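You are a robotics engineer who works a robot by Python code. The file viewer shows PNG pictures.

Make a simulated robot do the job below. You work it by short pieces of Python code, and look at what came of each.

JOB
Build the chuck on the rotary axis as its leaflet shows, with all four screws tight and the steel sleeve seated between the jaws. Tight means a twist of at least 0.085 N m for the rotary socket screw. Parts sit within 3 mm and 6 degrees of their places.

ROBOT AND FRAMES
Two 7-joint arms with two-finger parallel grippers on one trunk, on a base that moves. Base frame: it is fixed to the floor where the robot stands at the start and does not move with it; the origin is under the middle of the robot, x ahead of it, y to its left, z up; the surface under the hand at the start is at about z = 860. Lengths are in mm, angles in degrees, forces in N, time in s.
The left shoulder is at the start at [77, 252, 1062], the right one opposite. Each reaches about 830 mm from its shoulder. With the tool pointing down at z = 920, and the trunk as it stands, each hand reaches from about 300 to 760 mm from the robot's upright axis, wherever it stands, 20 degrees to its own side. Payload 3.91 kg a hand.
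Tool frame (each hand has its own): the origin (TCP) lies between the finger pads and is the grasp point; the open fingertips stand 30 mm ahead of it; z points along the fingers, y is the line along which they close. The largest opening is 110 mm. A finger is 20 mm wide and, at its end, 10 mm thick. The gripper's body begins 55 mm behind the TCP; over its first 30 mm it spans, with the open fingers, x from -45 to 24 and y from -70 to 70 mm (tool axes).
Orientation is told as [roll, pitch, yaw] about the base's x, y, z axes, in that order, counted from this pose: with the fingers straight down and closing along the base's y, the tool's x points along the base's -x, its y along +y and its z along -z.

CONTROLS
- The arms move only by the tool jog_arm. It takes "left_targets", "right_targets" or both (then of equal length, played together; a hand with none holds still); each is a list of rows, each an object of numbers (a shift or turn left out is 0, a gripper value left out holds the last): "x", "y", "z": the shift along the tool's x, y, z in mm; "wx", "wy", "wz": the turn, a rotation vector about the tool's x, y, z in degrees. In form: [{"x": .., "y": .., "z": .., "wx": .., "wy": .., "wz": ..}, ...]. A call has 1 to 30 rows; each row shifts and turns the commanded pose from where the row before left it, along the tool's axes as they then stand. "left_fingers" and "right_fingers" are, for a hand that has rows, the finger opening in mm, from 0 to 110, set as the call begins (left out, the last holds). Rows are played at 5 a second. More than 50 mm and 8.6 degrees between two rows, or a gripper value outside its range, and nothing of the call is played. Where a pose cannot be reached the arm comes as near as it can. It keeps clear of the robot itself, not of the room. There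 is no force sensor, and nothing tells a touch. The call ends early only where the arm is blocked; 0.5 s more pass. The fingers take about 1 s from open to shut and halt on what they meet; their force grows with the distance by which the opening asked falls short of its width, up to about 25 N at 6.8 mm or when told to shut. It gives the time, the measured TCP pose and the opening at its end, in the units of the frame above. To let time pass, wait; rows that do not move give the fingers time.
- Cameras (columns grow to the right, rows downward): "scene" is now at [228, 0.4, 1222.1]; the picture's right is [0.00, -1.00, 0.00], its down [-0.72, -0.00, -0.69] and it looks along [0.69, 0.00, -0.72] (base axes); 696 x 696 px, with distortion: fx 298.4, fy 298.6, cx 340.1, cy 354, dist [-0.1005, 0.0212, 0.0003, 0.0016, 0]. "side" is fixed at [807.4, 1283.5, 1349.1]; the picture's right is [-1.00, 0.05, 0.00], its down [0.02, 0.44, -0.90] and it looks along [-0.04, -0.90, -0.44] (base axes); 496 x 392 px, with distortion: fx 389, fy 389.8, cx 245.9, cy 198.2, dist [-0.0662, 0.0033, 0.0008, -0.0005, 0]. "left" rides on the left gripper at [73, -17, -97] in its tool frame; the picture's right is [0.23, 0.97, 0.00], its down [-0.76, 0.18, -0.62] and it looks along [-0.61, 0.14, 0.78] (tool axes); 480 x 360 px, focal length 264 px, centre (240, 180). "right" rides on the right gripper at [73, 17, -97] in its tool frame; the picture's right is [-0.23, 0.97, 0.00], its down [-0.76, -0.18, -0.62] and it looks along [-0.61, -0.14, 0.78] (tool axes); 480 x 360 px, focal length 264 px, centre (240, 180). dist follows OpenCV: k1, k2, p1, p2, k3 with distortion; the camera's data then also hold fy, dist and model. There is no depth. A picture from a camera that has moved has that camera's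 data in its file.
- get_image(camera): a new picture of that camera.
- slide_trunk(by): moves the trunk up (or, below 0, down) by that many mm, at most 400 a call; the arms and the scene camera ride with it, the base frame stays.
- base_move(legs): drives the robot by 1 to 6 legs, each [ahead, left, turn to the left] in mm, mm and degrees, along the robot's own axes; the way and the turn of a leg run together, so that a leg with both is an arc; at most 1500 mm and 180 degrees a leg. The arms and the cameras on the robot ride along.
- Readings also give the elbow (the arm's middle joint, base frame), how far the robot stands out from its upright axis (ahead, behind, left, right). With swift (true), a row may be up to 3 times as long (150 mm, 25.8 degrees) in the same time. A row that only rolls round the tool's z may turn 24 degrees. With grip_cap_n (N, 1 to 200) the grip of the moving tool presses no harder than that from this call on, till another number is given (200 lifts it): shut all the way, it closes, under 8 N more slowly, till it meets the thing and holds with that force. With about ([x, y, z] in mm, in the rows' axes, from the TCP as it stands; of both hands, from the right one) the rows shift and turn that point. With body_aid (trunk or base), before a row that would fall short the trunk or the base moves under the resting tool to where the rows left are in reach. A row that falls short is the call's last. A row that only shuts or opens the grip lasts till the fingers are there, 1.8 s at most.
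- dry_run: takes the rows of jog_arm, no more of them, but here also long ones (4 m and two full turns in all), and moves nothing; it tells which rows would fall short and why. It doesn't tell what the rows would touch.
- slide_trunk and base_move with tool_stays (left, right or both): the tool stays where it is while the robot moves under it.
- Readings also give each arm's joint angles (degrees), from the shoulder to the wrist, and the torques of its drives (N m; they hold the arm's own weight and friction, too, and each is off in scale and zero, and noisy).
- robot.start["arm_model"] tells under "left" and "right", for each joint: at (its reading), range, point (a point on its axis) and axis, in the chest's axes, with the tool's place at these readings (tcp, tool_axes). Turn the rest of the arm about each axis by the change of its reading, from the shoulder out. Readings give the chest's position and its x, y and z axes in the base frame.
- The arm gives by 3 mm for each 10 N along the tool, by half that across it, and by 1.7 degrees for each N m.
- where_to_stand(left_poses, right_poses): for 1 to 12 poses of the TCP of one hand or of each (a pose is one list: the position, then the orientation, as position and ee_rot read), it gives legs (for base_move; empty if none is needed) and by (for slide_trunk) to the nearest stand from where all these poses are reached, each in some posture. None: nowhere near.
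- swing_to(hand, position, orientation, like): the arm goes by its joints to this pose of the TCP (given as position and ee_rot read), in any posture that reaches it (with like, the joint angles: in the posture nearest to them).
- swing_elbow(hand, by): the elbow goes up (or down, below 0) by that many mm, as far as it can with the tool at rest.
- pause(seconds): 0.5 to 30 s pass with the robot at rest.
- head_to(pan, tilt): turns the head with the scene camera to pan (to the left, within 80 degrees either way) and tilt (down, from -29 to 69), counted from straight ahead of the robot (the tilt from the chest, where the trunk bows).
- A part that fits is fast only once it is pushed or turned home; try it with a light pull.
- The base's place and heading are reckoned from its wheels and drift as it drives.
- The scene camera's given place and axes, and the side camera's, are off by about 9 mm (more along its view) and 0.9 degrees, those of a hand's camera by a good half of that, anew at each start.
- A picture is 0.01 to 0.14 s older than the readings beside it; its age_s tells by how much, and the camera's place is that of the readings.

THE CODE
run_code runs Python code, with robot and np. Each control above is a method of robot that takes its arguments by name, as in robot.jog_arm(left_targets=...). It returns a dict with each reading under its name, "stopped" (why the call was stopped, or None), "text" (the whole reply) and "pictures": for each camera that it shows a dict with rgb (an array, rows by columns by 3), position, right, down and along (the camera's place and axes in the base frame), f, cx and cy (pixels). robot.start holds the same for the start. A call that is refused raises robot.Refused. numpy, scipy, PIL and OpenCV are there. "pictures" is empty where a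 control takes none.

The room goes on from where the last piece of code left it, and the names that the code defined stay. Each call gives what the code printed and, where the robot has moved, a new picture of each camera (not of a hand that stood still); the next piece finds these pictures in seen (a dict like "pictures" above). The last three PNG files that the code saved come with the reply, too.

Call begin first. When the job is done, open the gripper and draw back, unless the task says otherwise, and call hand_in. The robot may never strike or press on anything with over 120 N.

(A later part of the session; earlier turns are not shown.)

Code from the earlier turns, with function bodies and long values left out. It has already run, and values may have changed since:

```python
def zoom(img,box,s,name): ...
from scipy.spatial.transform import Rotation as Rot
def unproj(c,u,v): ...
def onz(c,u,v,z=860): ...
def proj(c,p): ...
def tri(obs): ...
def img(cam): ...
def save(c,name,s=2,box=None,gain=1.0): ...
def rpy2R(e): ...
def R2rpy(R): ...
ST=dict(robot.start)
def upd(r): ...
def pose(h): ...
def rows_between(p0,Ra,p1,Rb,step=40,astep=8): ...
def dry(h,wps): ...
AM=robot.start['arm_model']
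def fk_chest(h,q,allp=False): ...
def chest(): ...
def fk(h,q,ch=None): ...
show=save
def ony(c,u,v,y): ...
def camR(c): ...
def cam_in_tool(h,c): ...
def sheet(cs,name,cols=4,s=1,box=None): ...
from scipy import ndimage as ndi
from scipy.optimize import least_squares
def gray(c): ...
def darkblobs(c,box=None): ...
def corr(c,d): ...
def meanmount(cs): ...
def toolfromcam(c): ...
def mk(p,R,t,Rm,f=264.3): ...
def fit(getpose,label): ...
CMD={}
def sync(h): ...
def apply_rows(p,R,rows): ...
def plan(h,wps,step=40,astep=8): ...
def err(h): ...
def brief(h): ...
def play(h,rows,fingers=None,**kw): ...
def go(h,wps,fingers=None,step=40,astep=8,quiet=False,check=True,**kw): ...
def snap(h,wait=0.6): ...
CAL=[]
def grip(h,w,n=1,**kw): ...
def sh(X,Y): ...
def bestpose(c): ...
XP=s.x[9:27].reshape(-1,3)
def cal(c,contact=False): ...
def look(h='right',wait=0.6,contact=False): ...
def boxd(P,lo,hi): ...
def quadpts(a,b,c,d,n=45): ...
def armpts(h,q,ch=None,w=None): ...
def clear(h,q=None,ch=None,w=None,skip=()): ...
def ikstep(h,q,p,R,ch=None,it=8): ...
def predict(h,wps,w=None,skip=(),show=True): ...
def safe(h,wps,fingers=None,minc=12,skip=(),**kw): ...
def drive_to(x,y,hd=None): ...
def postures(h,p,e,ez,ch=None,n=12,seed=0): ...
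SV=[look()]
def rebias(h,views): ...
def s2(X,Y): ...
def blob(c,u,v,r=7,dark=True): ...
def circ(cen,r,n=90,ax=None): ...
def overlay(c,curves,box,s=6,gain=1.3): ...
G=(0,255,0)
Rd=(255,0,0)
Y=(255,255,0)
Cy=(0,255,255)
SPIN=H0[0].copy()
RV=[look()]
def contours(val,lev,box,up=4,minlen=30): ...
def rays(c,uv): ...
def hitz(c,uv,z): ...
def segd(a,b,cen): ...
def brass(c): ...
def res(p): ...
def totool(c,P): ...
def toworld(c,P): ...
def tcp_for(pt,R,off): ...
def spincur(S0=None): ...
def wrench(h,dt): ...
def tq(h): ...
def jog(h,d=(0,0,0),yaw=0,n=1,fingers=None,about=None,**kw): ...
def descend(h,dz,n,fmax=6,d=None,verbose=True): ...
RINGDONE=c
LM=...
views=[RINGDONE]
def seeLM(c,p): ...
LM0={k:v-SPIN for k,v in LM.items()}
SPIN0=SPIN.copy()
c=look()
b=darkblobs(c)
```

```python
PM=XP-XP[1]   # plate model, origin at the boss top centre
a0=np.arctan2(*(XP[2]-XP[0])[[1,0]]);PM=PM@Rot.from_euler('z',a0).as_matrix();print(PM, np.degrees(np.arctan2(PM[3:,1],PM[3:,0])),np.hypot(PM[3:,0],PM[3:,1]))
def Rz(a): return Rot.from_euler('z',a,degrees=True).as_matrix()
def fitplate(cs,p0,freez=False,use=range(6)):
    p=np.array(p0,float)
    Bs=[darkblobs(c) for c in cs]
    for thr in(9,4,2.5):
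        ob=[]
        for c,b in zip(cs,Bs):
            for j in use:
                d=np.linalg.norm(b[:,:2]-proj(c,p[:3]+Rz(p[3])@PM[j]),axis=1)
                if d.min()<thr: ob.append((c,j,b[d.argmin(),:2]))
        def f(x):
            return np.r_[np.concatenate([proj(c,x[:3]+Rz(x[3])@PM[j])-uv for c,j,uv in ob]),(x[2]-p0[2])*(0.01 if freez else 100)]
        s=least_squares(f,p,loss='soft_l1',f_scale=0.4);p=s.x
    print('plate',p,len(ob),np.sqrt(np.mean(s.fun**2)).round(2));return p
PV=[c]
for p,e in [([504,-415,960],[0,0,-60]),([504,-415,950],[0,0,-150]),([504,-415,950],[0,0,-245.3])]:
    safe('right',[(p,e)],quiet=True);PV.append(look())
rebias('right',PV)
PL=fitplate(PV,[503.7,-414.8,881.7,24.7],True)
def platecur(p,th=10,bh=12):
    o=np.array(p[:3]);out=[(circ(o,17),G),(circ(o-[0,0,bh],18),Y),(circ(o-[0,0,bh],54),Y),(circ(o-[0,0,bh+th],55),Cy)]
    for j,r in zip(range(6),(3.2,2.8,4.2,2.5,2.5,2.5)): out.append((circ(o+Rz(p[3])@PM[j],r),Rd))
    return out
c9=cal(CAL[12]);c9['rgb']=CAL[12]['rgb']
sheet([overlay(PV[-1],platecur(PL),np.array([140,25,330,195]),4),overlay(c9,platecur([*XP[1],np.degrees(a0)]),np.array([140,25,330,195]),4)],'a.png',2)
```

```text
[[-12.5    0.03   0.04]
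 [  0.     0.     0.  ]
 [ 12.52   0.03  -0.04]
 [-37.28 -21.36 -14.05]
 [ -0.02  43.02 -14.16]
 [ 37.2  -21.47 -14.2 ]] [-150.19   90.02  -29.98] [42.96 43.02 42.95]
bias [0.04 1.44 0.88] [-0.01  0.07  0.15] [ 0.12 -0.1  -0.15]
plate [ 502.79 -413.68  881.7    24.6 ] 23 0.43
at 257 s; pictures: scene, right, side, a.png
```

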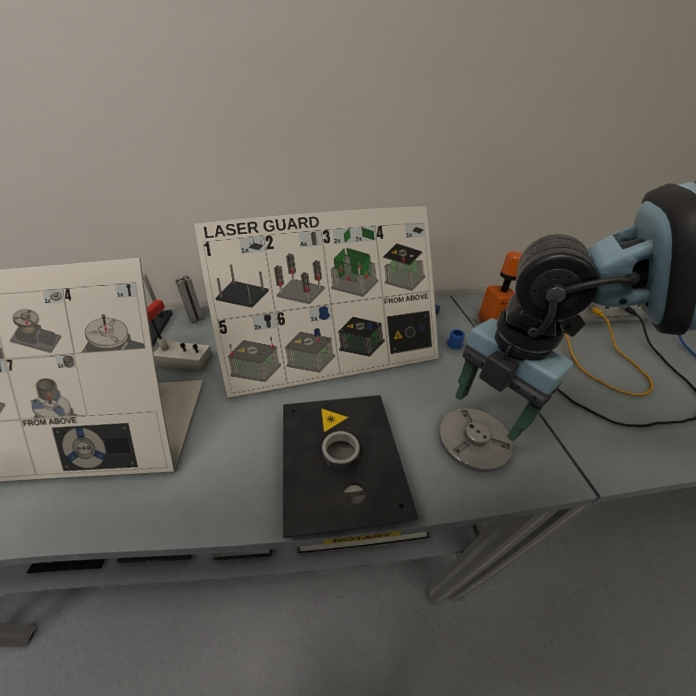

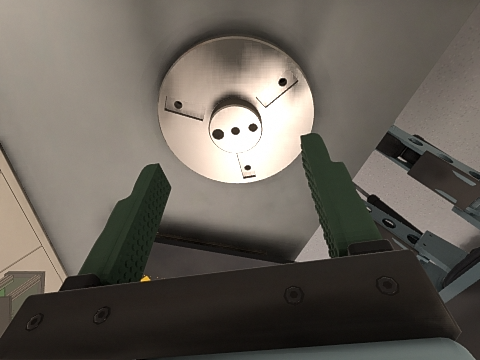

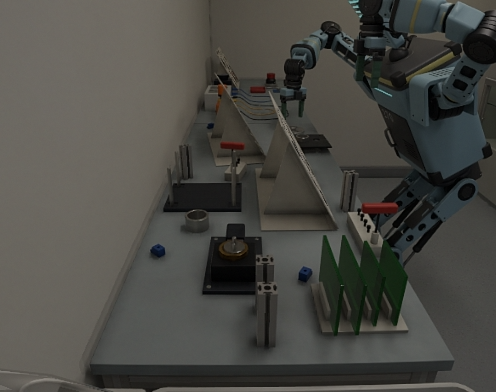

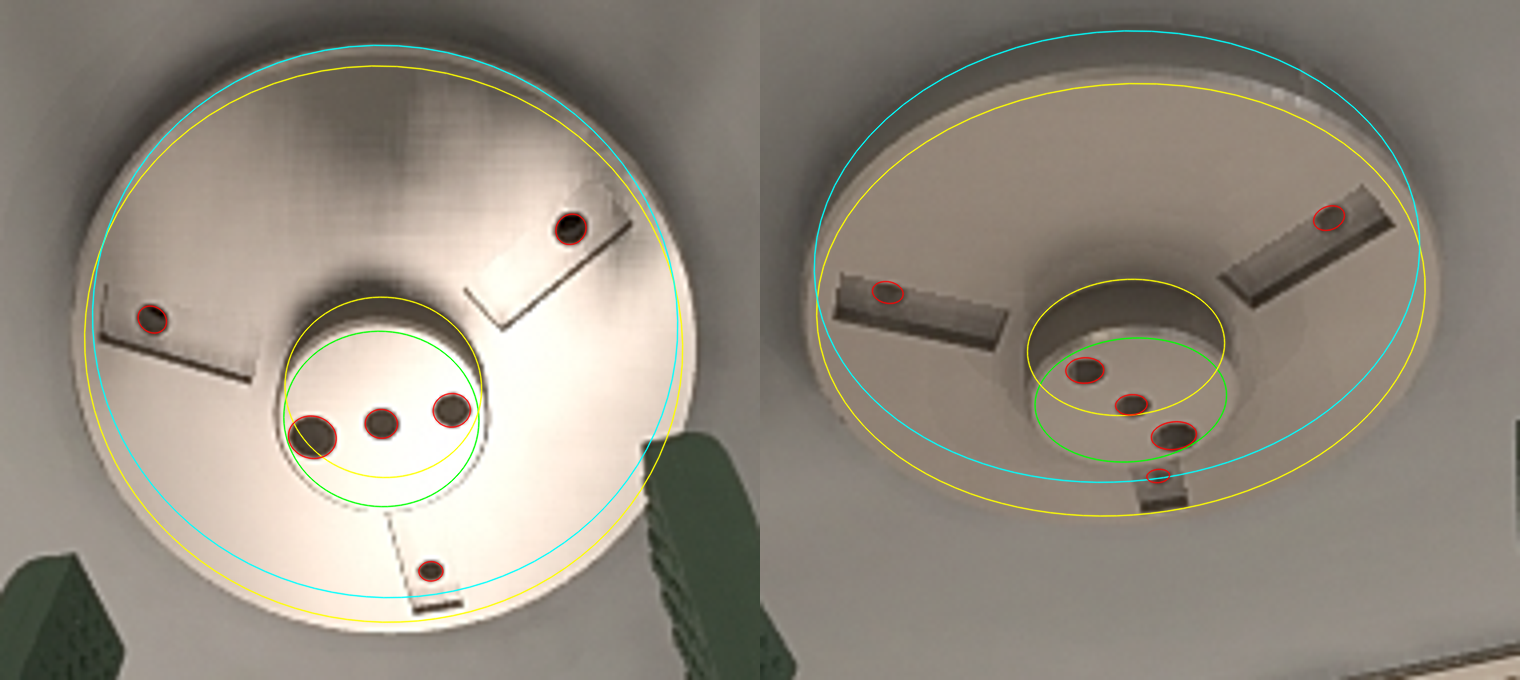

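```python
yawg=24.6-270
safe('right',[([*PL[:2],915],[0,0,yawg])],fingers=54)
safe('right',[([*PL[:2],902.7],[0,0,yawg])],step=5)
c=look();p1=fitplate([c],PL);print('rel',totool(c,p1[:3]))
print(grip('right',41)); print(grip('right',26,n=3))
c1=look();p2=fitplate([c1],PL);print('rel',totool(c1,p2[:3]))
jog('right',[0,0,25],n=4);brief('right')
c2=look();p3=fitplate([c2],PL+[0,0,25,0],True);print('rel',totool(c2,p3[:3]))
sheet([overlay(cc,platecur(pp,10,10),np.array([110,40,350,260]),3.2) for cc,pp in((c1,p2),(c2,p3))],'a.png',2)
```

```text
right cmd [ 502.8 -413.7  915. ] [  0.    0.  114.6] err [-0.2 -0.4  0.5] [ 0.3 -0.1 -0. ] grip 53.9 q [-18 136  38 117 -71  61 119] elb [ 319 -619 1246] 
right cmd [ 502.8 -413.7  902.7] [  0.    0.  114.6] err [ 1.9 -0.9  0.3] [ 0.3 -0.1 -0. ] grip 53.9 q [-20 136  37 117 -72  59 120] elb [ 321 -615 1243] 
plate [ 502.97 -414.12  881.7    24.5 ] 4 0.06
rel [[ 0.31  0.42 21.2 ]]
41.1
36.3
plate [ 503.43 -413.94  881.7    25.14] 6 0.27
rel [[ 0.35 -0.06 21.2 ]]
right cmd [ 502.8 -413.7  927.7] [  0.    0.  114.6] err [-0.8 -0.6  0.5] [ 0.3 -0.1 -0. ] grip 36.3 q [-16 136  38 117 -69  62 118] elb [ 314 -617 1253] 
plate [ 503.05 -413.8   906.33   24.98] 6 0.18
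rel [[ 0.14 -0.07 21.45]]
at 263 s; pictures: scene, right, side, a.png
```

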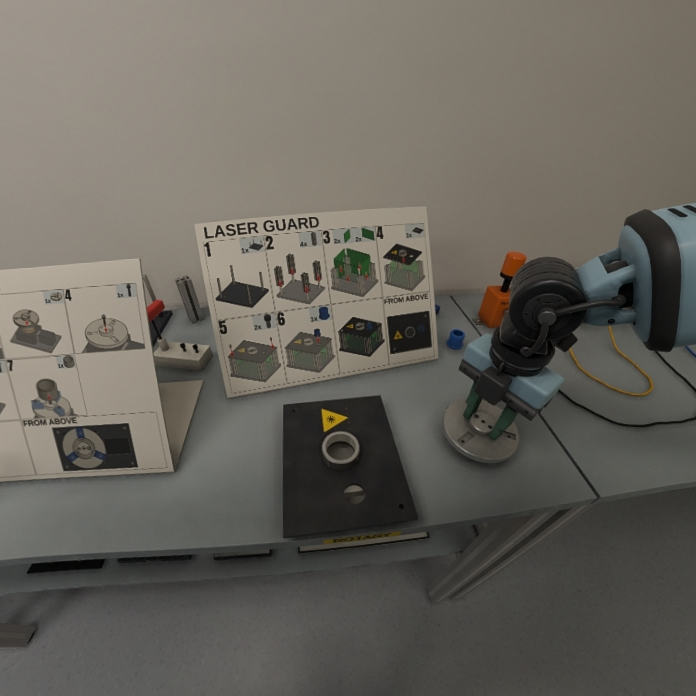

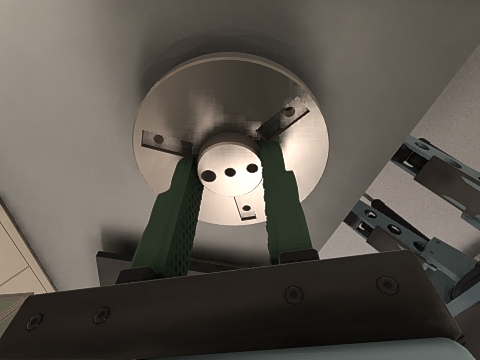

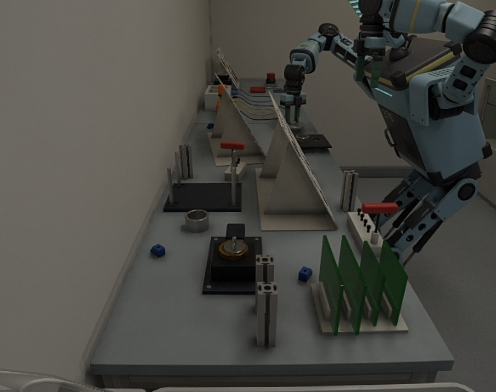

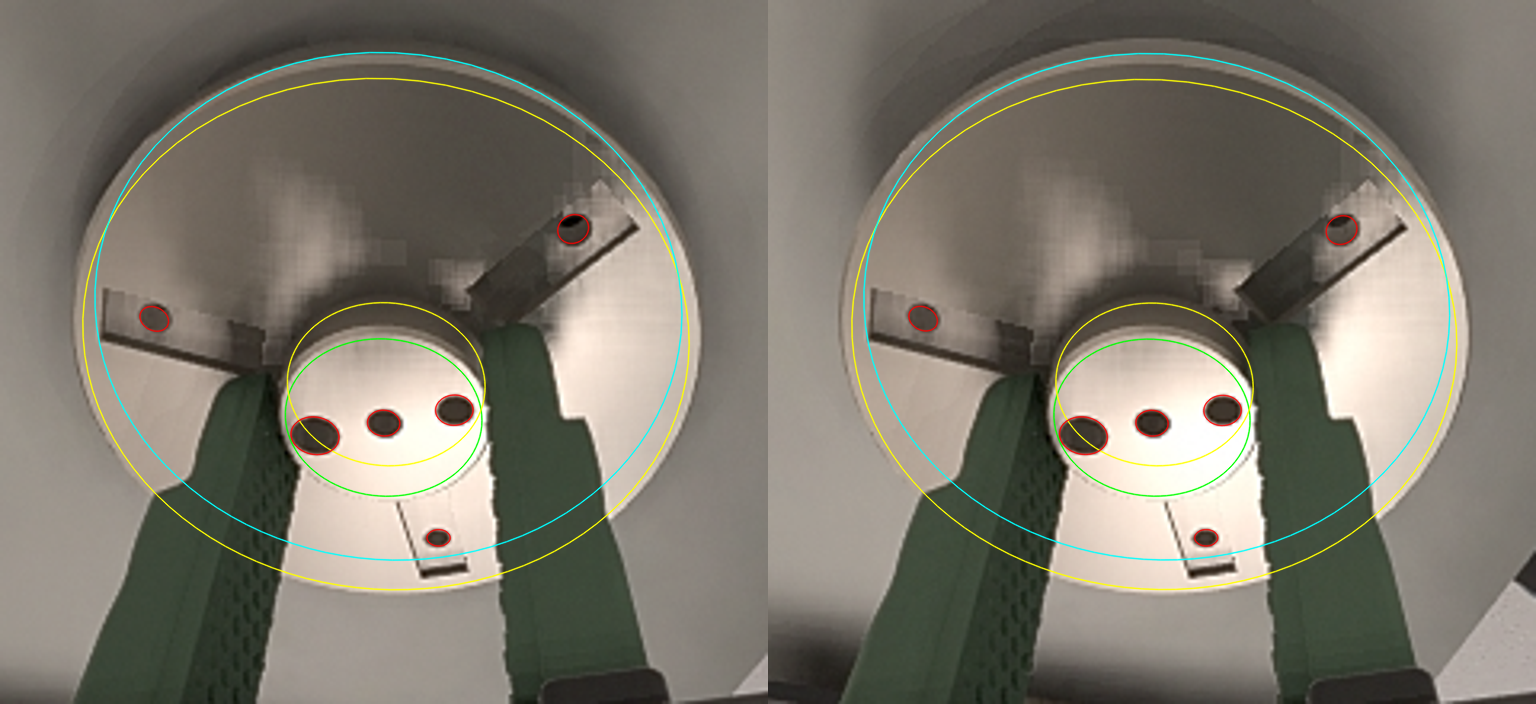

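```python
PLATE_IN=c2
safe('right',[([480,-420,1050],[0,0,yawg])],step=25)
safe('right',[([450,-430,1150],[0,0,-160]),([430,-430,1190],[0,0,-80]),([420,-430,1190],[0,0,-10])],step=25,astep=6)
c=look();print(darkblobs(c)[:6])
drive_to(60,930,0)
drive_to(175,950,30)
upd(robot.head_to(pan=-50,tilt=35));brief('right')
```

```text
right cmd [ 480. -420. 1050.] [  0.    0.  114.6] err [ 0.1 -1.1  2.5] [ 0.3 -0.1 -0. ] grip 36.3 q [ -2 132  42 116 -57  78 114] elb [ 262 -632 1293] 
right cmd [ 420. -430. 1190.] [  0.   0. -10.] err [ 0.6 -1.6  0.9] [ 0.2  0.2 -0.6] grip 36.3 q [  -1  125   70  110  -49  106 -115] elb [ 236 -653 1275] 
[[470.68  85.18 172.24]
 [289.58 112.6   59.38]
 [158.22 139.08  61.03]
 [251.82 167.85  89.04]
 [229.7  171.91  79.33]
 [208.18 175.87 138.99]]
base [59.7, 938.9, -0.3] None chest [112.7, 935.9, 1107.2]
base [175.5, 947.8, 31.5] None chest [223.6, 977.3, 1107.4]
right cmd [ 646.6  903.4 1192.1] [ 0.2  0.2 21.5] err [0. 0. 0.] [0. 0. 0.] grip 36.3 q [  -1  125   70  110  -49  106 -115] elb [ 605  615 1276]
at 292 s; pictures: scene, right, left, side
```

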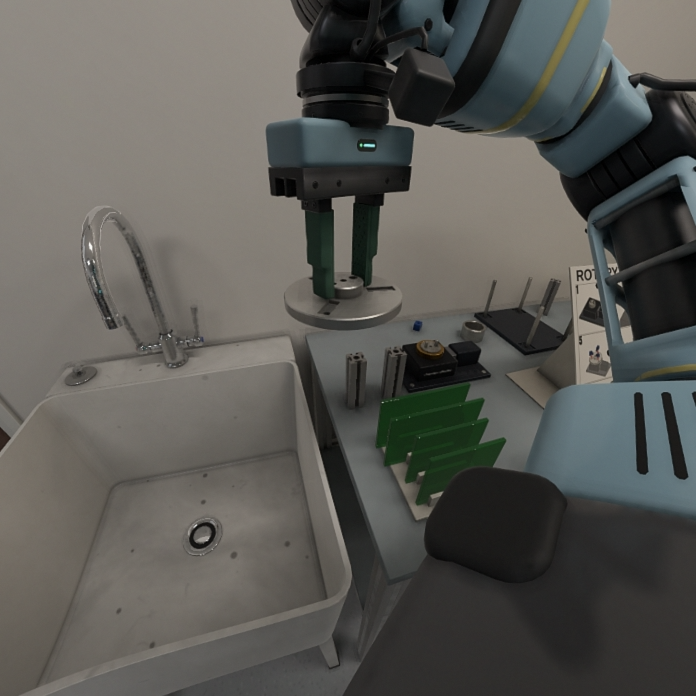

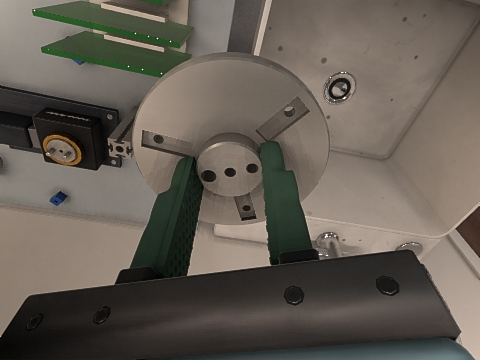

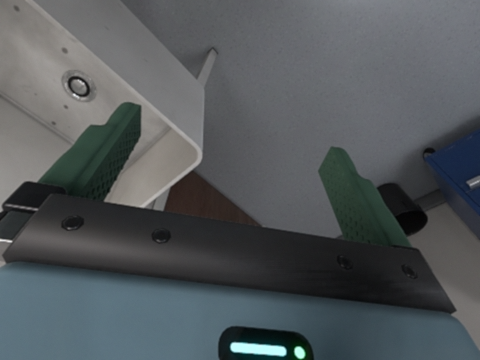

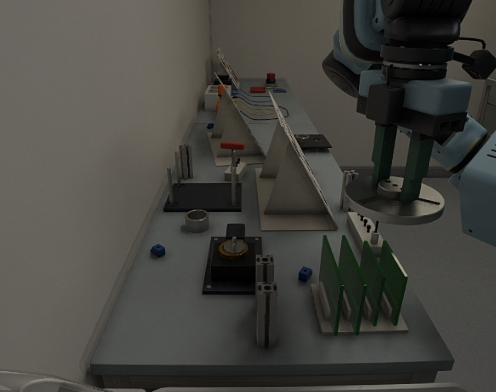

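```python
c=look();S1=onz(c,62.5,151,925.8);print(S1, onz(c,118.5,148,971))
dO=S1-SPIN0;OFF=np.array([14,12,0])+dO;print(OFF)
safe('right',[([740,790,1120],[0,0,0]),([S1[0]+30,S1[1]+40,1070],[0,0,-4])],step=30)
VS=[]
for d,y in [((75,0,1010),-4),((10,75,1040),-4),((10,-75,1010),-4),((0,-70,1010),-94)]:
    p=[S1[0]+d[0],S1[1]+d[1],d[2]]
    safe('right',[([*CMD['right'][0][:2],1040],None),([*p[:2],1040],[0,0,y]),(p,[0,0,y])],step=30,quiet=True);VS.append(look());brief('right');print(clear('right')['leaf1'])
rebias('right',VS)
sheet(VS,'a.png',2,1.6,(0,0,480,260))
```

```text
[828.22 641.99 925.8 ] [777.39 753.68 971.  ]
[24.49 12.05  0.03]
right cmd [ 858.2  682.  1070. ] [ 0.  0. -4.] err [-0.5  0.2 -0.9] [-0.  -0.3  0.2] grip 36.3 q [  -2  104   48   82  -80  105 -142] elb [ 599  541 1172] 
right cmd [ 903.2  642.  1010. ] [ 0.  0. -4.] err [ 0.9 -1.2 -0.1] [-0.  -0.   0.1] grip 36.3 q [ -13  105   47   70  -81   96 -153] elb [ 609  548 1164] 
(46, 'fore')
right cmd [ 838.2  717.  1040. ] [ 0.  0. -4.] err [-0.4 -1.1 -1. ] [-0.  -0.   0.1] grip 36.3 q [  -4  102   47   92  -79  101 -134] elb [ 596  535 1163] 
(62, 'fore')
TOO NEAR {'leaf1': (-2, 'fore')}
Traceback (most recent call last):
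  File "code58", line 8, in <module>
    safe('right',[([*CMD['right'][0][:2],1040],None),([*p[:2],1040],[0,0,y]),(p,[0,0,y])],step=30,quiet=True);VS.append(look());brief('right');print(clear('right')['leaf1'])
    ~~~~^^^^^^^^^^^^^^^^^^^^^^^^^^^^^^^^^^^^^^^^^^^^^^^^^^^^^^^^^^^^^^^^^^^^^^^^^^^^^^^^^^^^^^^^^^^^^^^^^^^^^
  File "code32", line 58, in safe
    if bad: print('TOO NEAR',bad);raise RuntimeError('near')
                                  ^^^^^^^^^^^^^^^^^^^^^^^^^^
RuntimeError: near
at 300 s; pictures: scene, right, side
```

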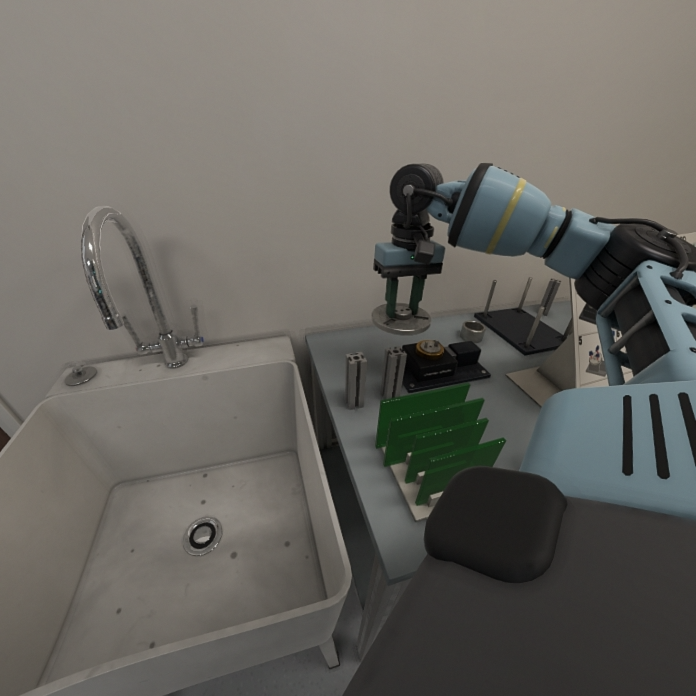

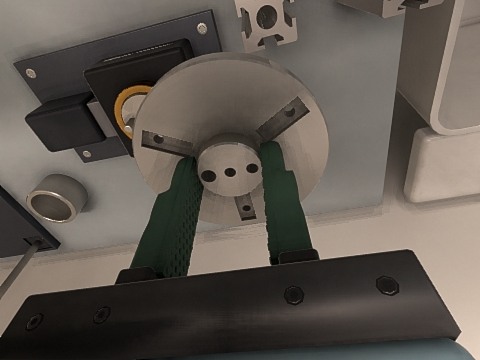

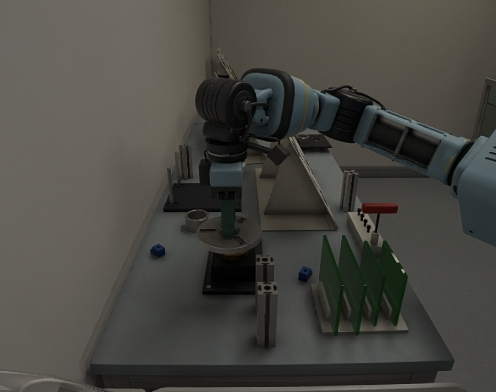

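```python
def elbow_up(z=1270,h='right'):
    by=z-ST[h+'_elbow'][2]
    if by>15:
        r=upd(robot.swing_elbow(hand=h,by=float(by)))
        if r['stopped']: print(r['stopped'])
elbow_up(1280);brief('right');print(clear('right')['leaf1'])
for d,y in [((85,0,1030),-4),((80,30,1000),20),((45,-70,1010),-60)]:
    p=[S1[0]+d[0],S1[1]+d[1],d[2]]
    safe('right',[([*CMD['right'][0][:2],1035],None),([*p[:2],1035],[0,0,y]),(p,[0,0,y])],step=30,quiet=True);VS.append(look());brief('right');print(clear('right')['leaf1'])
rebias('right',VS)
sheet(VS,'a.png',2,1.6,(0,0,480,200))
```

```text
right cmd [ 838.2  717.  1040. ] [ 0.  0. -4.] err [-0.5 -0.9 -1. ] [-0.  -0.   0.1] grip 36.3 q [  19  124    0   92  -57   79 -143] elb [ 573  570 1271] 
(137, 'fore')
right cmd [ 913.2  642.  1030. ] [ 0.  0. -4.] err [-1.2  0.2 -0.4] [-0.  -0.   0.1] grip 36.3 q [   3  122    7   66  -55   83 -162] elb [ 610  587 1241] 
(105, 'fore')
right cmd [ 908.2  672.  1000. ] [ 0.  0. 20.] err [-0.1 -1.3 -2.2] [ 0.   0.  -0.1] grip 36.3 q [ -40  104   81   72  -88  101 -172] elb [ 625  564 1131] 
(46, 'fore')
TOO NEAR {'leaf1': (3, 'fore')}
Traceback (most recent call last):
  File "code59", line 10, in <module>
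    safe('right',[([*CMD['right'][0][:2],1035],None),([*p[:2],1035],[0,0,y]),(p,[0,0,y])],step=30,quiet=True);VS.append(look());brief('right');print(clear('right')['leaf1'])
    ~~~~^^^^^^^^^^^^^^^^^^^^^^^^^^^^^^^^^^^^^^^^^^^^^^^^^^^^^^^^^^^^^^^^^^^^^^^^^^^^^^^^^^^^^^^^^^^^^^^^^^^^^
  File "code32", line 58, in safe
    if bad: print('TOO NEAR',bad);raise RuntimeError('near')
                                  ^^^^^^^^^^^^^^^^^^^^^^^^^^
RuntimeError: near
at 308 s; pictures: scene, right, side
```

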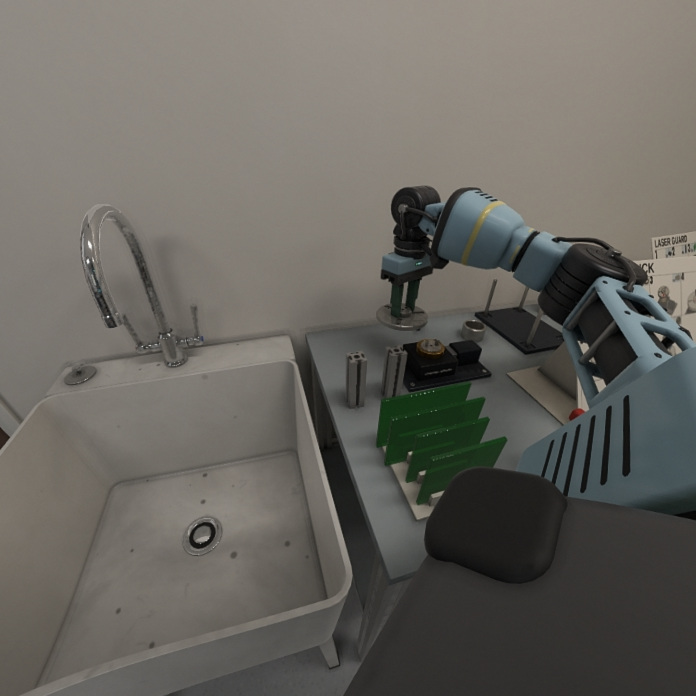

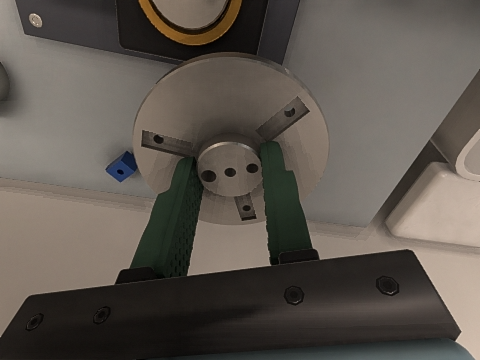

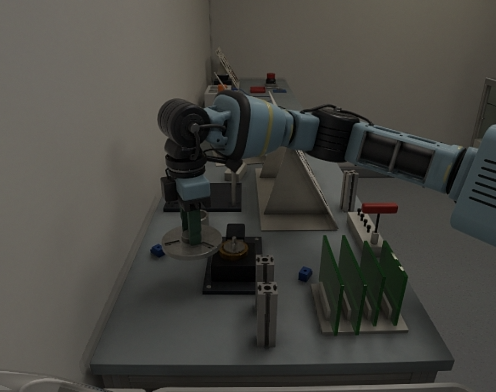

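```python
def predict(h,wps,w=None,skip=(),show=True):
    rows=plan(h,wps,20,8);p,R=CMD[h];q=ST[h+'_joint angles'];worst={};rg=np.array(AM[h]['range'])
    m0=np.minimum(np.array(q)-rg[:,0],rg[:,1]-np.array(q))
    for r in rows:
        p,R=apply_rows(p,R,[r]);q,e=ikstep(h,q,p,R)
        cl=clear(h,q,w=w,skip=skip);m=np.minimum(q-rg[:,0],rg[:,1]-q)
        for j in range(7):
            if m[j]<5 and m[j]<m0[j]-0.5: cl['joint%d'%(j+1)]=(int(m[j]),'limit')
        for k,v in cl.items():
            if k not in worst or v[0]<worst[k][0]: worst[k]=v
    near={k:v for k,v in worst.items() if v[0]<60}
    if show: print('pred q',np.round(q).astype(int),'elb',fk(h,q)[2][3].round(),'ikerr',round(e,1),near)
    return near
safe('right',[([890,680,1035],[0,0,-25])]);elbow_up(1270);brief('right')
VS=VS[:2]
for d,y in [((55,0,1030),-4),((50,-10,1005),-20),((25,-45,1010),-60),((-5,-55,1010),-94)]:
    p=[S1[0]+d[0],S1[1]+d[1],d[2]]
    safe('right',[(p,[0,0,y])],step=30,quiet=True);elbow_up(1240);VS.append(look());brief('right');print(clear('right')['leaf1'])
rebias('right',VS)
sheet(VS,'a.png',2,1.6,(0,0,480,200))
```

```text
right cmd [ 890.  680. 1035.] [  0.   0. -25.] err [ 0.1 -0.5 -1.2] [-0.2 -0.  -0. ] grip 36.3 q [ -35  104   82   76  -88  107 -124] elb [ 623  555 1135] 
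right cmd [ 890.  680. 1035.] [  0.   0. -25.] err [ 0.4 -0.7 -1.5] [-0.  -0.1  0.2] grip 36.3 q [   9  127    0   76  -50   78 -135] elb [ 594  598 1268] 
right cmd [ 883.2  642.  1030. ] [ 0.  0. -4.] err [ 0.6  1.5 -0.7] [-0.  -0.1  0.3] grip 36.3 q [  15  121   -1   76  -56   81 -158] elb [ 584  568 1252] 
(99, 'fore')
right cmd [ 878.2  632.  1005. ] [  0.   0. -20.] err [-0.4  0.9 -1.2] [ 0.1 -0.1  0. ] grip 36.3 q [  16  121   -7   78  -55   77 -143] elb [ 583  566 1248] 
(89, 'fore')
right cmd [ 853.2  597.  1010. ] [  0.   0. -60.] err [-0.5 -0.6 -0.7] [ 0.1 -0.2  0.3] grip 36.3 q [  26  124  -21   82  -51   74 -108] elb [ 556  554 1269] 
(81, 'fore')
right cmd [ 823.2  587.  1010. ] [  0.   0. -94.] err [-0.3 -0.9 -1.9] [ 0.1 -0.2  0.4] grip 36.3 q [ 30 131 -32  89 -44  67 -78] elb [ 530  564 1301] 
(84, 'fore')
bias [-0.11 -0.42 -0.94] [ 0.04 -0.1   0.2 ] [-0.08 -0.02 -0.2 ]
at 320 s; pictures: scene, right, side, a.png
```

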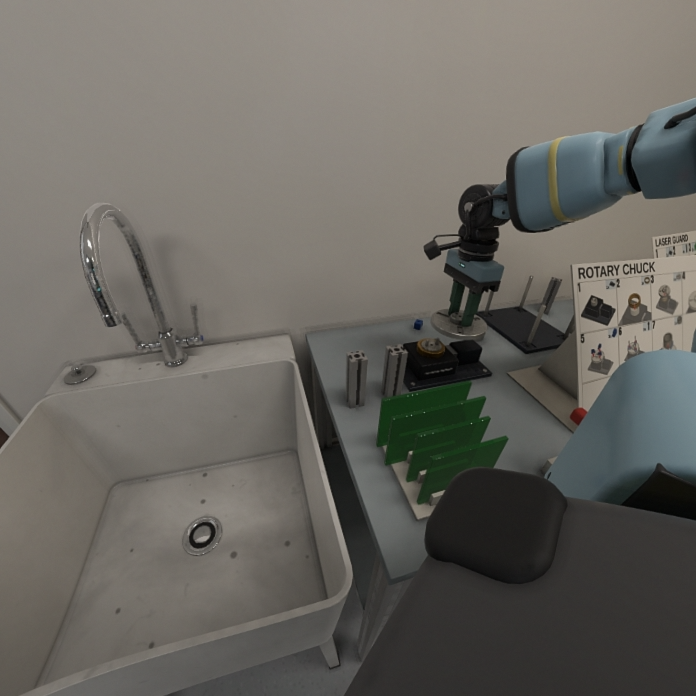

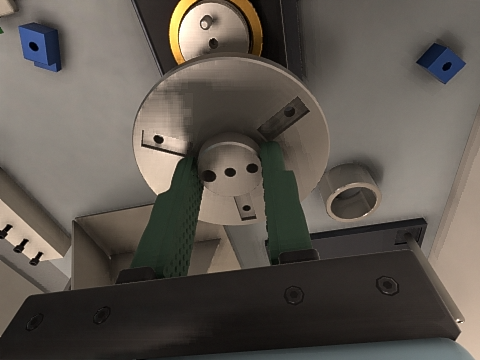

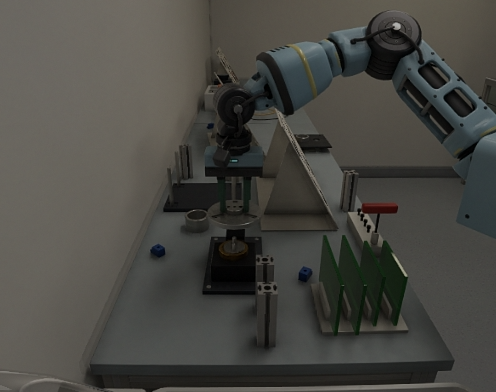

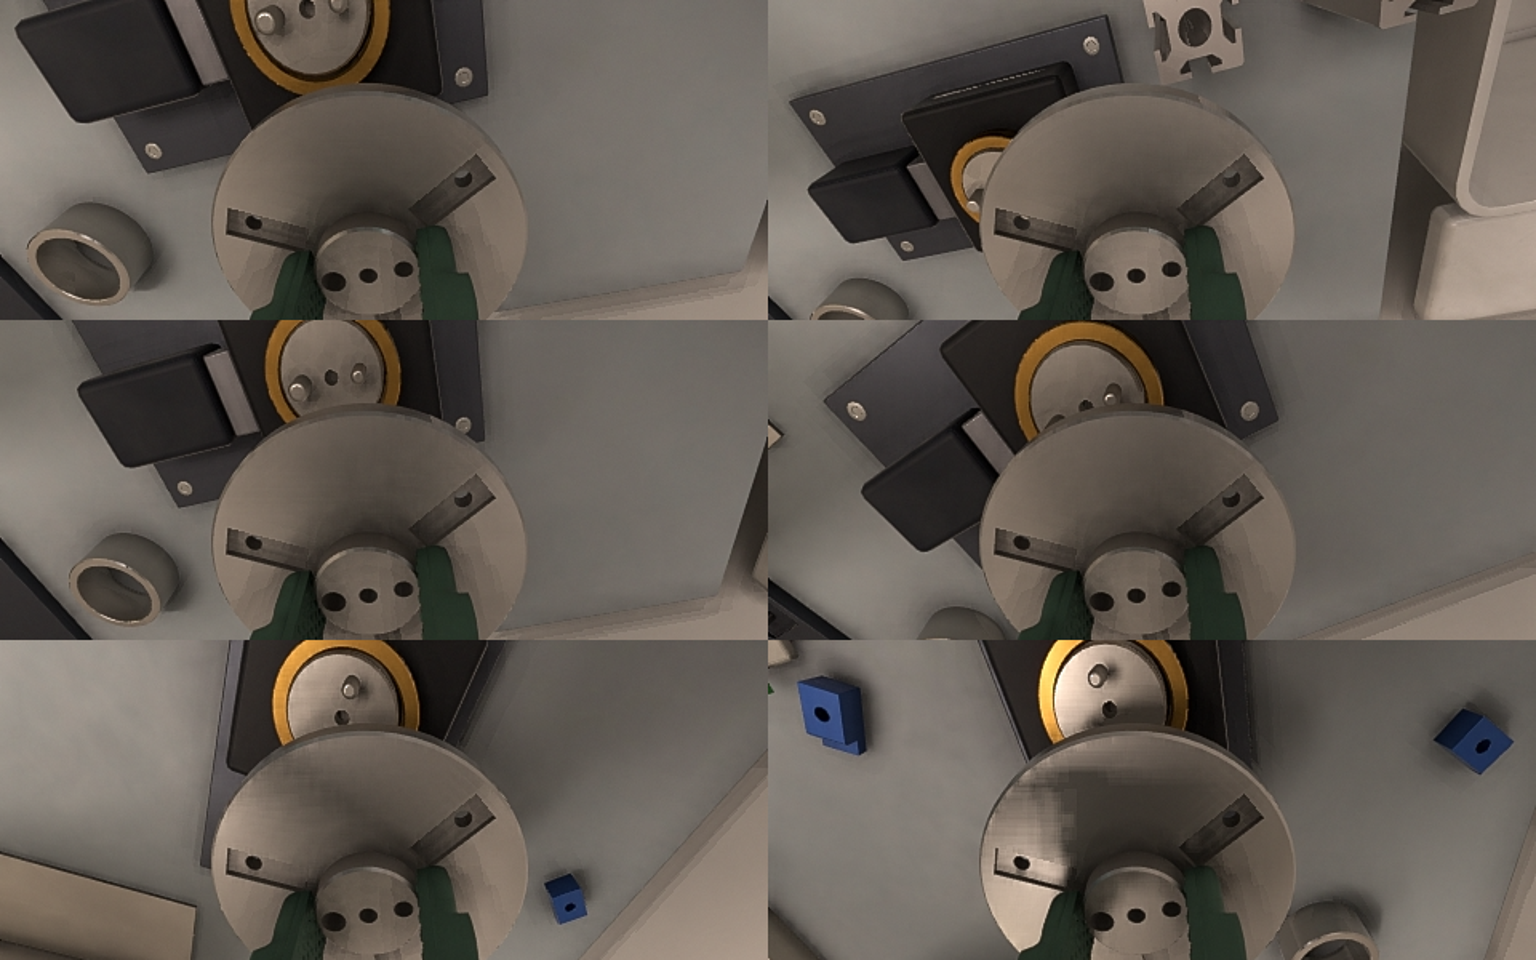

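```python
def s3(X,Y): return ((X%768)/1.6-.5,(Y%320)/1.6-.5)
dpin=np.array([np.cos(np.radians(-94)),np.sin(np.radians(-94)),0])
MOD={'hole':np.zeros(3),'big':dpin*12.5+[0,0,14],'small':-dpin*12.5+[0,0,14],**LM0}
MOD['BR']=MOD['BL']+MOD['FR']-MOD['FL']
man=[(0,'big',265,22),(0,'BL',463,76),(0,'BR',153,150),(1,'FL',1091,45),(1,'FR',817,117),(1,'BR',907,246),(2,'big',297,391),(2,'small',358,376),(2,'hole',332,378),(2,'BR',184,488),(3,'FR',856,411),(3,'BL',1248,411),(3,'small',1111,398),(4,'small',350,690),(4,'hole',342,717),(5,'small',1096,676),(5,'hole',1110,710)]
ob=[]
for i,k,a,b in man:
    uv=s3(a,b)
    if k in('FL','FR','BL','BR'): uv=blob(VS[i],*uv,r=8,dark=False)
    elif k!='hole': uv=blob(VS[i],*uv,r=4,dark=False)
    ob.append((VS[i],k,np.array(uv)))
def f(x): return np.concatenate([proj(c,x[:3]+Rz(x[3])@MOD[k])-uv for c,k,uv in ob])
s=least_squares(f,[*S1,0],loss='soft_l1',f_scale=0.5);print(s.x);print([(k,r.round(1).tolist()) for (c,k,uv),r in zip(ob,s.fun.reshape(-1,2))])
SPIN=s.x[:3].copy();DTH=s.x[3];PINANG=-94+DTH
def spincur(S0=None):
    h=SPIN if S0 is None else S0;d=np.array([np.cos(np.radians(PINANG)),np.sin(np.radians(PINANG)),0])
    return [(circ(h,21),G),(circ(h+d*12.5+[0,0,14],2.7),Rd),(circ(h-d*12.5+[0,0,14],1.7),Rd),(circ(h,2.6),G)]
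sheet([overlay(VS[i],spincur(),np.array([160,0,270,66]),7) for i in (0,2,4,5)],'a.png',2)
```

```text
[827.35 640.55 926.22  -0.4 ]
[('big', [-0.8, 0.3]), ('BL', [-0.3, -0.7]), ('BR', [-0.2, -0.4]), ('FL', [-0.3, 0.2]), ('FR', [-0.0, 0.2]), ('BR', [0.1, 0.1]), ('big', [0.6, -0.1]), ('small', [0.5, 0.4]), ('hole', [-0.1, -0.3]), ('BR', [0.4, -0.2]), ('FR', [-0.4, -0.1]), ('BL', [-0.3, -1.0]), ('small', [0.9, 1.7]), ('small', [-1.1, 0.0]), ('hole', [-0.0, 0.8]), ('small', [0.5, -0.4]), ('hole', [-0.4, -0.5])]
at 320 s; pictures: a.png
```

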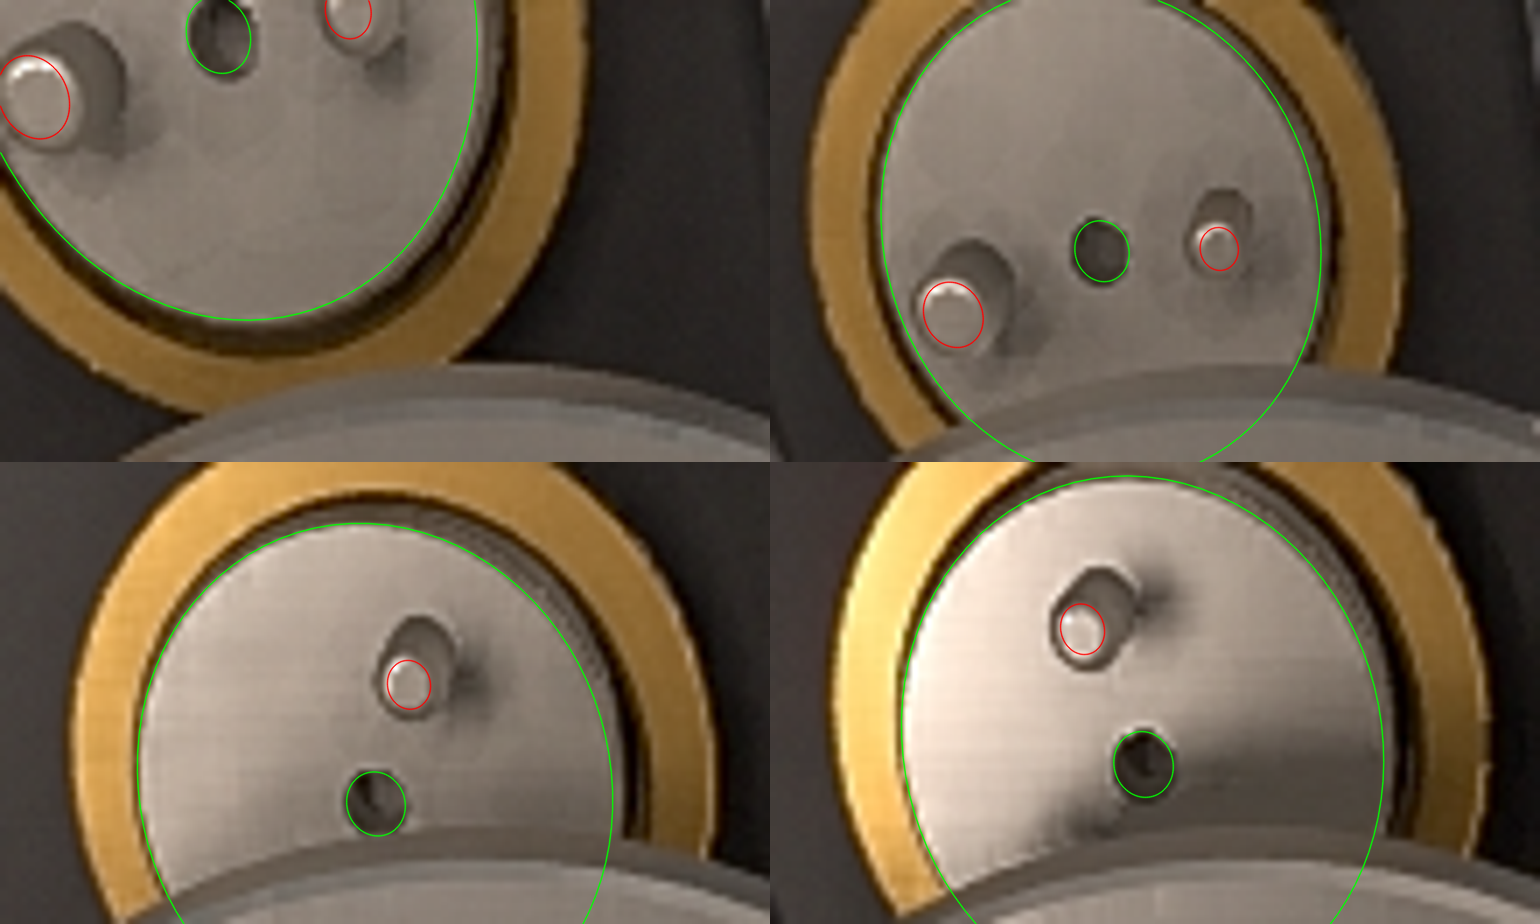

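```python
c=VS[-1];yw=R2rpy(c['R'])[2]
pp=fitplate([c],[*toworld(c,[0.2,0,21.4])[0],yw-89.6],True);pt=totool(c,pp[:3])[0];print(pt,pp[3]-yw)
pt=np.array([0.2,-0.05,21.4]);Rp=rpy2R([0,0,PINANG+89.6])
safe('right',[(tcp_for([*SPIN[:2],985],Rp,pt),Rp)],step=20);elbow_up(1250)
safe('right',[(tcp_for([*SPIN[:2],964],Rp,pt),Rp)],step=6)
def lmcheck(c):
    out=[]
    for k in('FL','FR','BL','BR'):
        p=SPIN+Rz(DTH)@MOD[k];uv=seeLM(c,p)
        if uv is not None: d=(onz(c,*uv,p[2])-p)[:2];out.append(d);print(k,d,end=' ')
    print();return out
c=look();lmcheck(c);print(toworld(c,pt)-SPIN,R2rpy(c['R']))
o=descend('right',1,10,fmax=5)
c=look();lmcheck(c)
```

```text
plate [ 823.13  586.5   987.08 -183.94] 5 0.21
[ 0.04  0.08 21.63] -90.33666411600721
right cmd [ 827.6  640.6 1006.4] [ 0.   0.  -4.8] err [ 0.4 -0.3  0.7] [-0.  -0.1 -0.1] grip 36.3 q [  33  120  -16   92  -60   77 -149] elb [ 545  534 1251] 
right cmd [827.6 640.6 985.4] [ 0.   0.  -4.8] err [-0.8  0.4  0.3] [-0.1 -0.2 -0.3] grip 36.3 q [  33  118  -18   94  -62   75 -148] elb [ 546  530 1241] 

[[-0.16  0.05 38.13]] [-0.1 -0.2 -5.1]
z 984.4 err [-0.7 -0.5  0.8] F [0. 0. 0.] M [0. 0. 0.]
z 983.4 err [0.7 0.7 0.8] F [-0.9  0.1 -0.7] M [-0.02 -0.29 -0.05]
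z 982.4 err [0.1 0.1 1. ] F [-1.8  0.2 -1.1] M [-0.06 -0.46 -0.06]
z 981.4 err [0.1 0.1 2. ] F [-2.6 -0.1 -0.1] M [ 0.06 -0.51 -0.05]
z 980.4 err [0.6 0.1 0.6] F [-0.4 -0.1 -0.1] M [ 0.08 -0.08 -0.  ]
z 979.4 err [0.7 0.1 1.6] F [-2.1 -0.4 -0.4] M [ 0.08 -0.44 -0.05]
z 978.4 err [ 0.5 -0.7  0.9] F [-1.9  0.1 -1.2] M [-0.05 -0.5  -0.07]
z 977.4 err [-0.2 -0.5  0.9] F [-0.5 -0.5 -0.1] M [ 0.07 -0.1  -0.01]
z 976.4 err [-0.8 -0.4  0.5] F [-0.5 -0.3 -0.4] M [ 0.04 -0.09  0.01]
z 975.4 err [ 0.6 -0.7  1.4] F [-0.9 -0.8 -0.1] M [ 0.12 -0.23 -0.02]
at 329 s; pictures: scene, right, side
```

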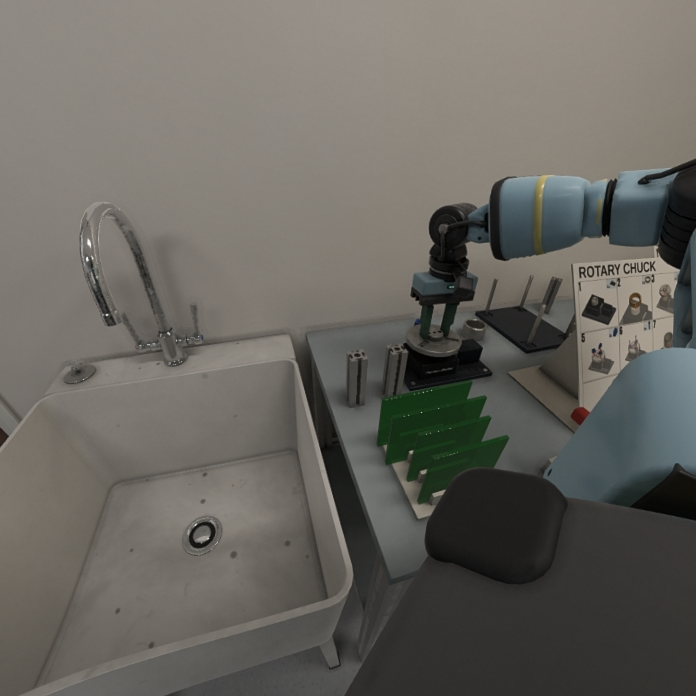

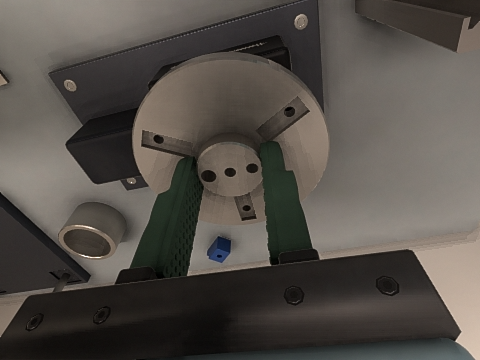

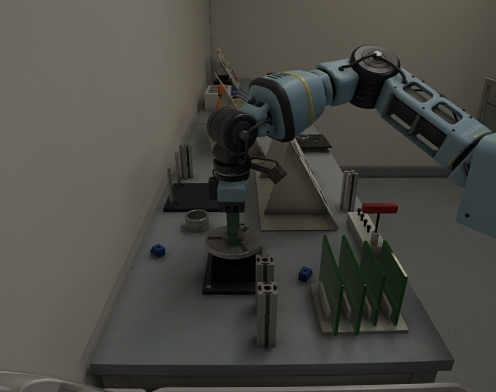

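```python
o=descend('right',1,13,fmax=7)
c=look(contact=True);pp=fitplate([c],[*toworld(c,pt)[0],PINANG],True);print(pp[:3]-SPIN,totool(c,pp[:3]))
show(c,'a.png',5,(110,40,350,240),1.3)
```

```text
z 974.4 err [-0.4 -0.3  0.4] F [0. 0. 0.] M [0. 0. 0.]
z 973.4 err [0.3 0.1 0.4] F [-0.2 -0.3 -0.8] M [-0.01 -0.27 -0.03]
z 972.4 err [-0.9 -1.1  0.5] F [ 0.4 -0.5 -0.7] M [ 0.03 -0.09  0.01]
z 971.4 err [-0.9 -1.1  1.5] F [-1.1 -0.5 -1. ] M [-0.02 -0.46 -0.05]
z 970.4 err [ 0.8 -0.2  0.6] F [-0.1  0.4 -0.3] M [-0.11 -0.1  -0.01]
z 969.4 err [ 1.4 -0.1 -0. ] F [-0.7 -0.5 -0.8] M [ 0.05 -0.28  0.01]
z 968.4 err [0.9 0.1 0.8] F [-4.6 -0.2 -0.4] M [ 0.02 -0.84 -0.07]
z 967.4 err [-0.1 -0.6  1.1] F [-1.7  0.9 -3. ] M [-0.26 -0.65 -0.06]
z 966.4 err [-0.1 -0.6  2.1] F [ 0.8  0.9 -5.5] M [-0.11 -0.02  0.03]
z 965.4 err [-0.1 -0.6  3.1] F [ 0.   0.5 -8. ] M [ 0.03 -0.13  0.02]
contact
plate [827.38 640.25 947.54 -94.92] 6 0.1
[ 0.03 -0.3  21.32] [[ 0.28  0.04 21.23]]
at 335 s; pictures: scene, right, side, a.png
```

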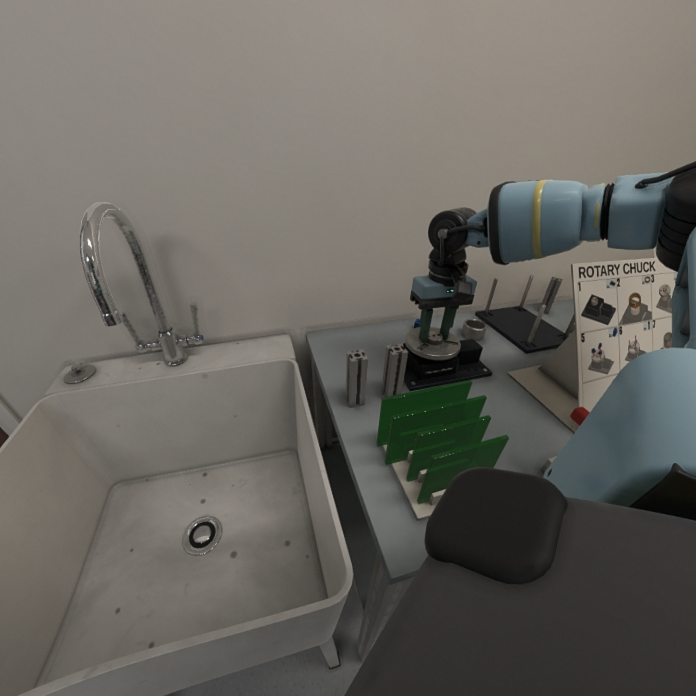

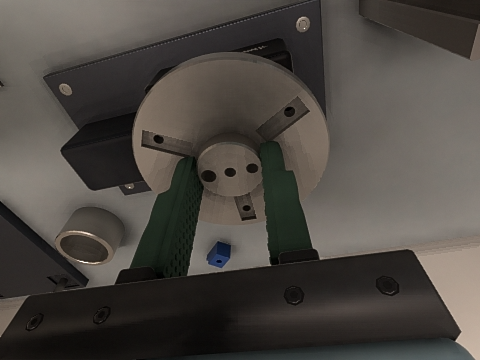

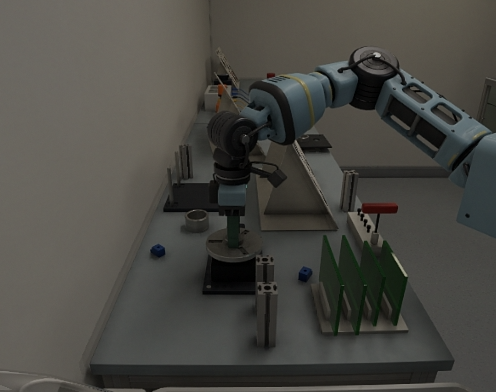

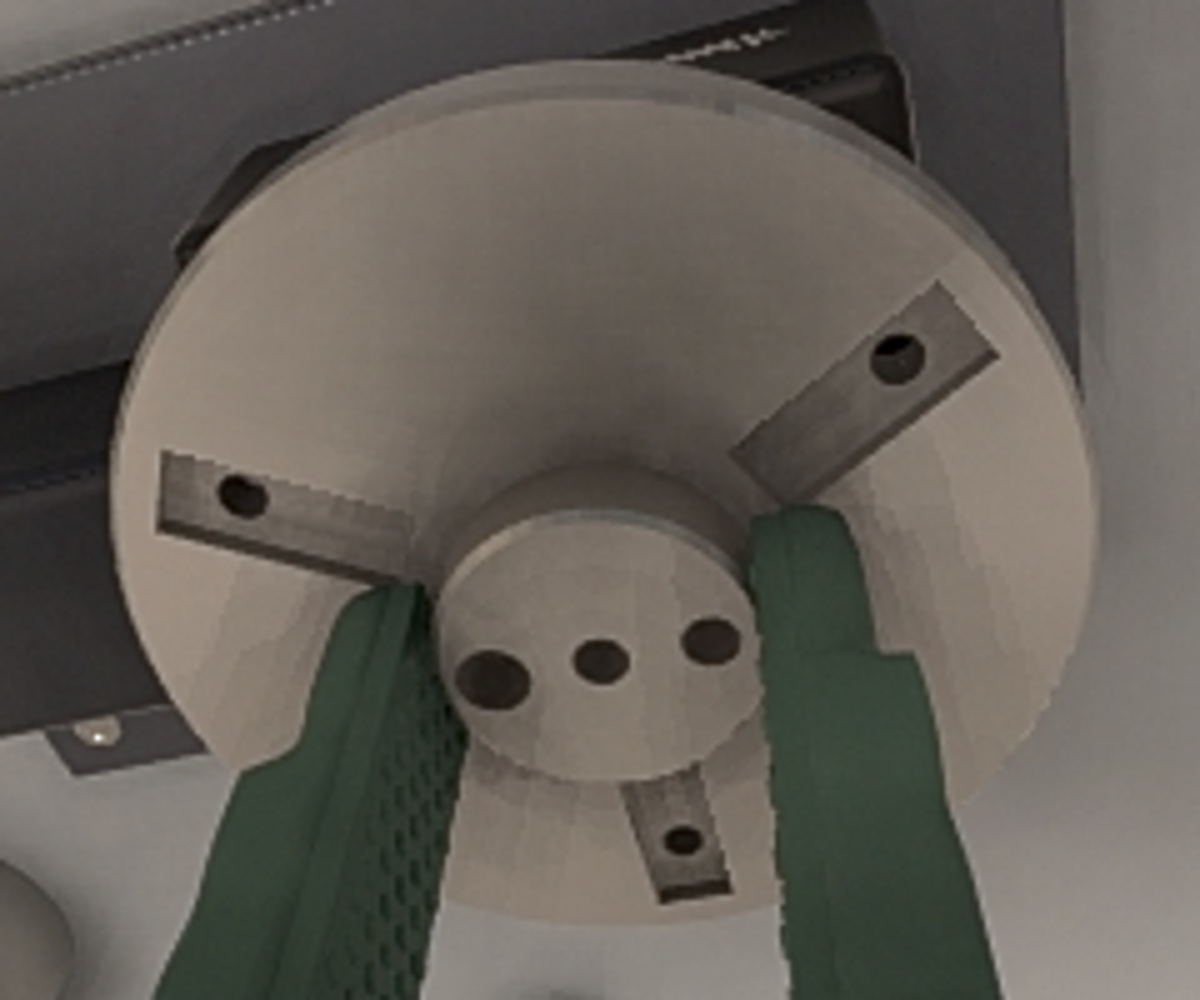

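```python
jog('right',[0,0,2.2]);grip('right',52,n=2)
safe('right',[([*SPIN[:2],1000],Rp)],step=10);grip('right',80)
PV=[look()]
for p,e in [([SPIN[0]+45,SPIN[1],1010],[0,0,-10]),([*SPIN[:2],1010],[0,0,-90]),([*SPIN[:2],1005],[0,0,-180])]:
    safe('right',[(p,e)],quiet=True);elbow_up(1240);PV.append(look())
PL=fitplate(PV,[*SPIN[:2],947,PINANG],True);print(PL[:3]-SPIN)
sheet([overlay(c,[],np.array([140,0,330,190]),4) for c in PV[:2]],'a.png',2)
```

```text
right cmd [ 827.3  640.6 1000. ] [ 0.   0.  -4.8] err [-0.8 -1.1  0.2] [-0.2 -0.2 -0.3] grip 52.6 q [  33  119  -17   93  -61   76 -149] elb [ 544  533 1245] 
TOO NEAR {'joint2': (1, 'limit')}
Traceback (most recent call last):
  File "code64", line 6, in <module>
    safe('right',[(p,e)],quiet=True);elbow_up(1240);PV.append(look())
    ~~~~^^^^^^^^^^^^^^^^^^^^^^^^^^^^
  File "code32", line 58, in safe
    if bad: print('TOO NEAR',bad);raise RuntimeError('near')
                                  ^^^^^^^^^^^^^^^^^^^^^^^^^^
RuntimeError: near
at 343 s; pictures: scene, right, side
```

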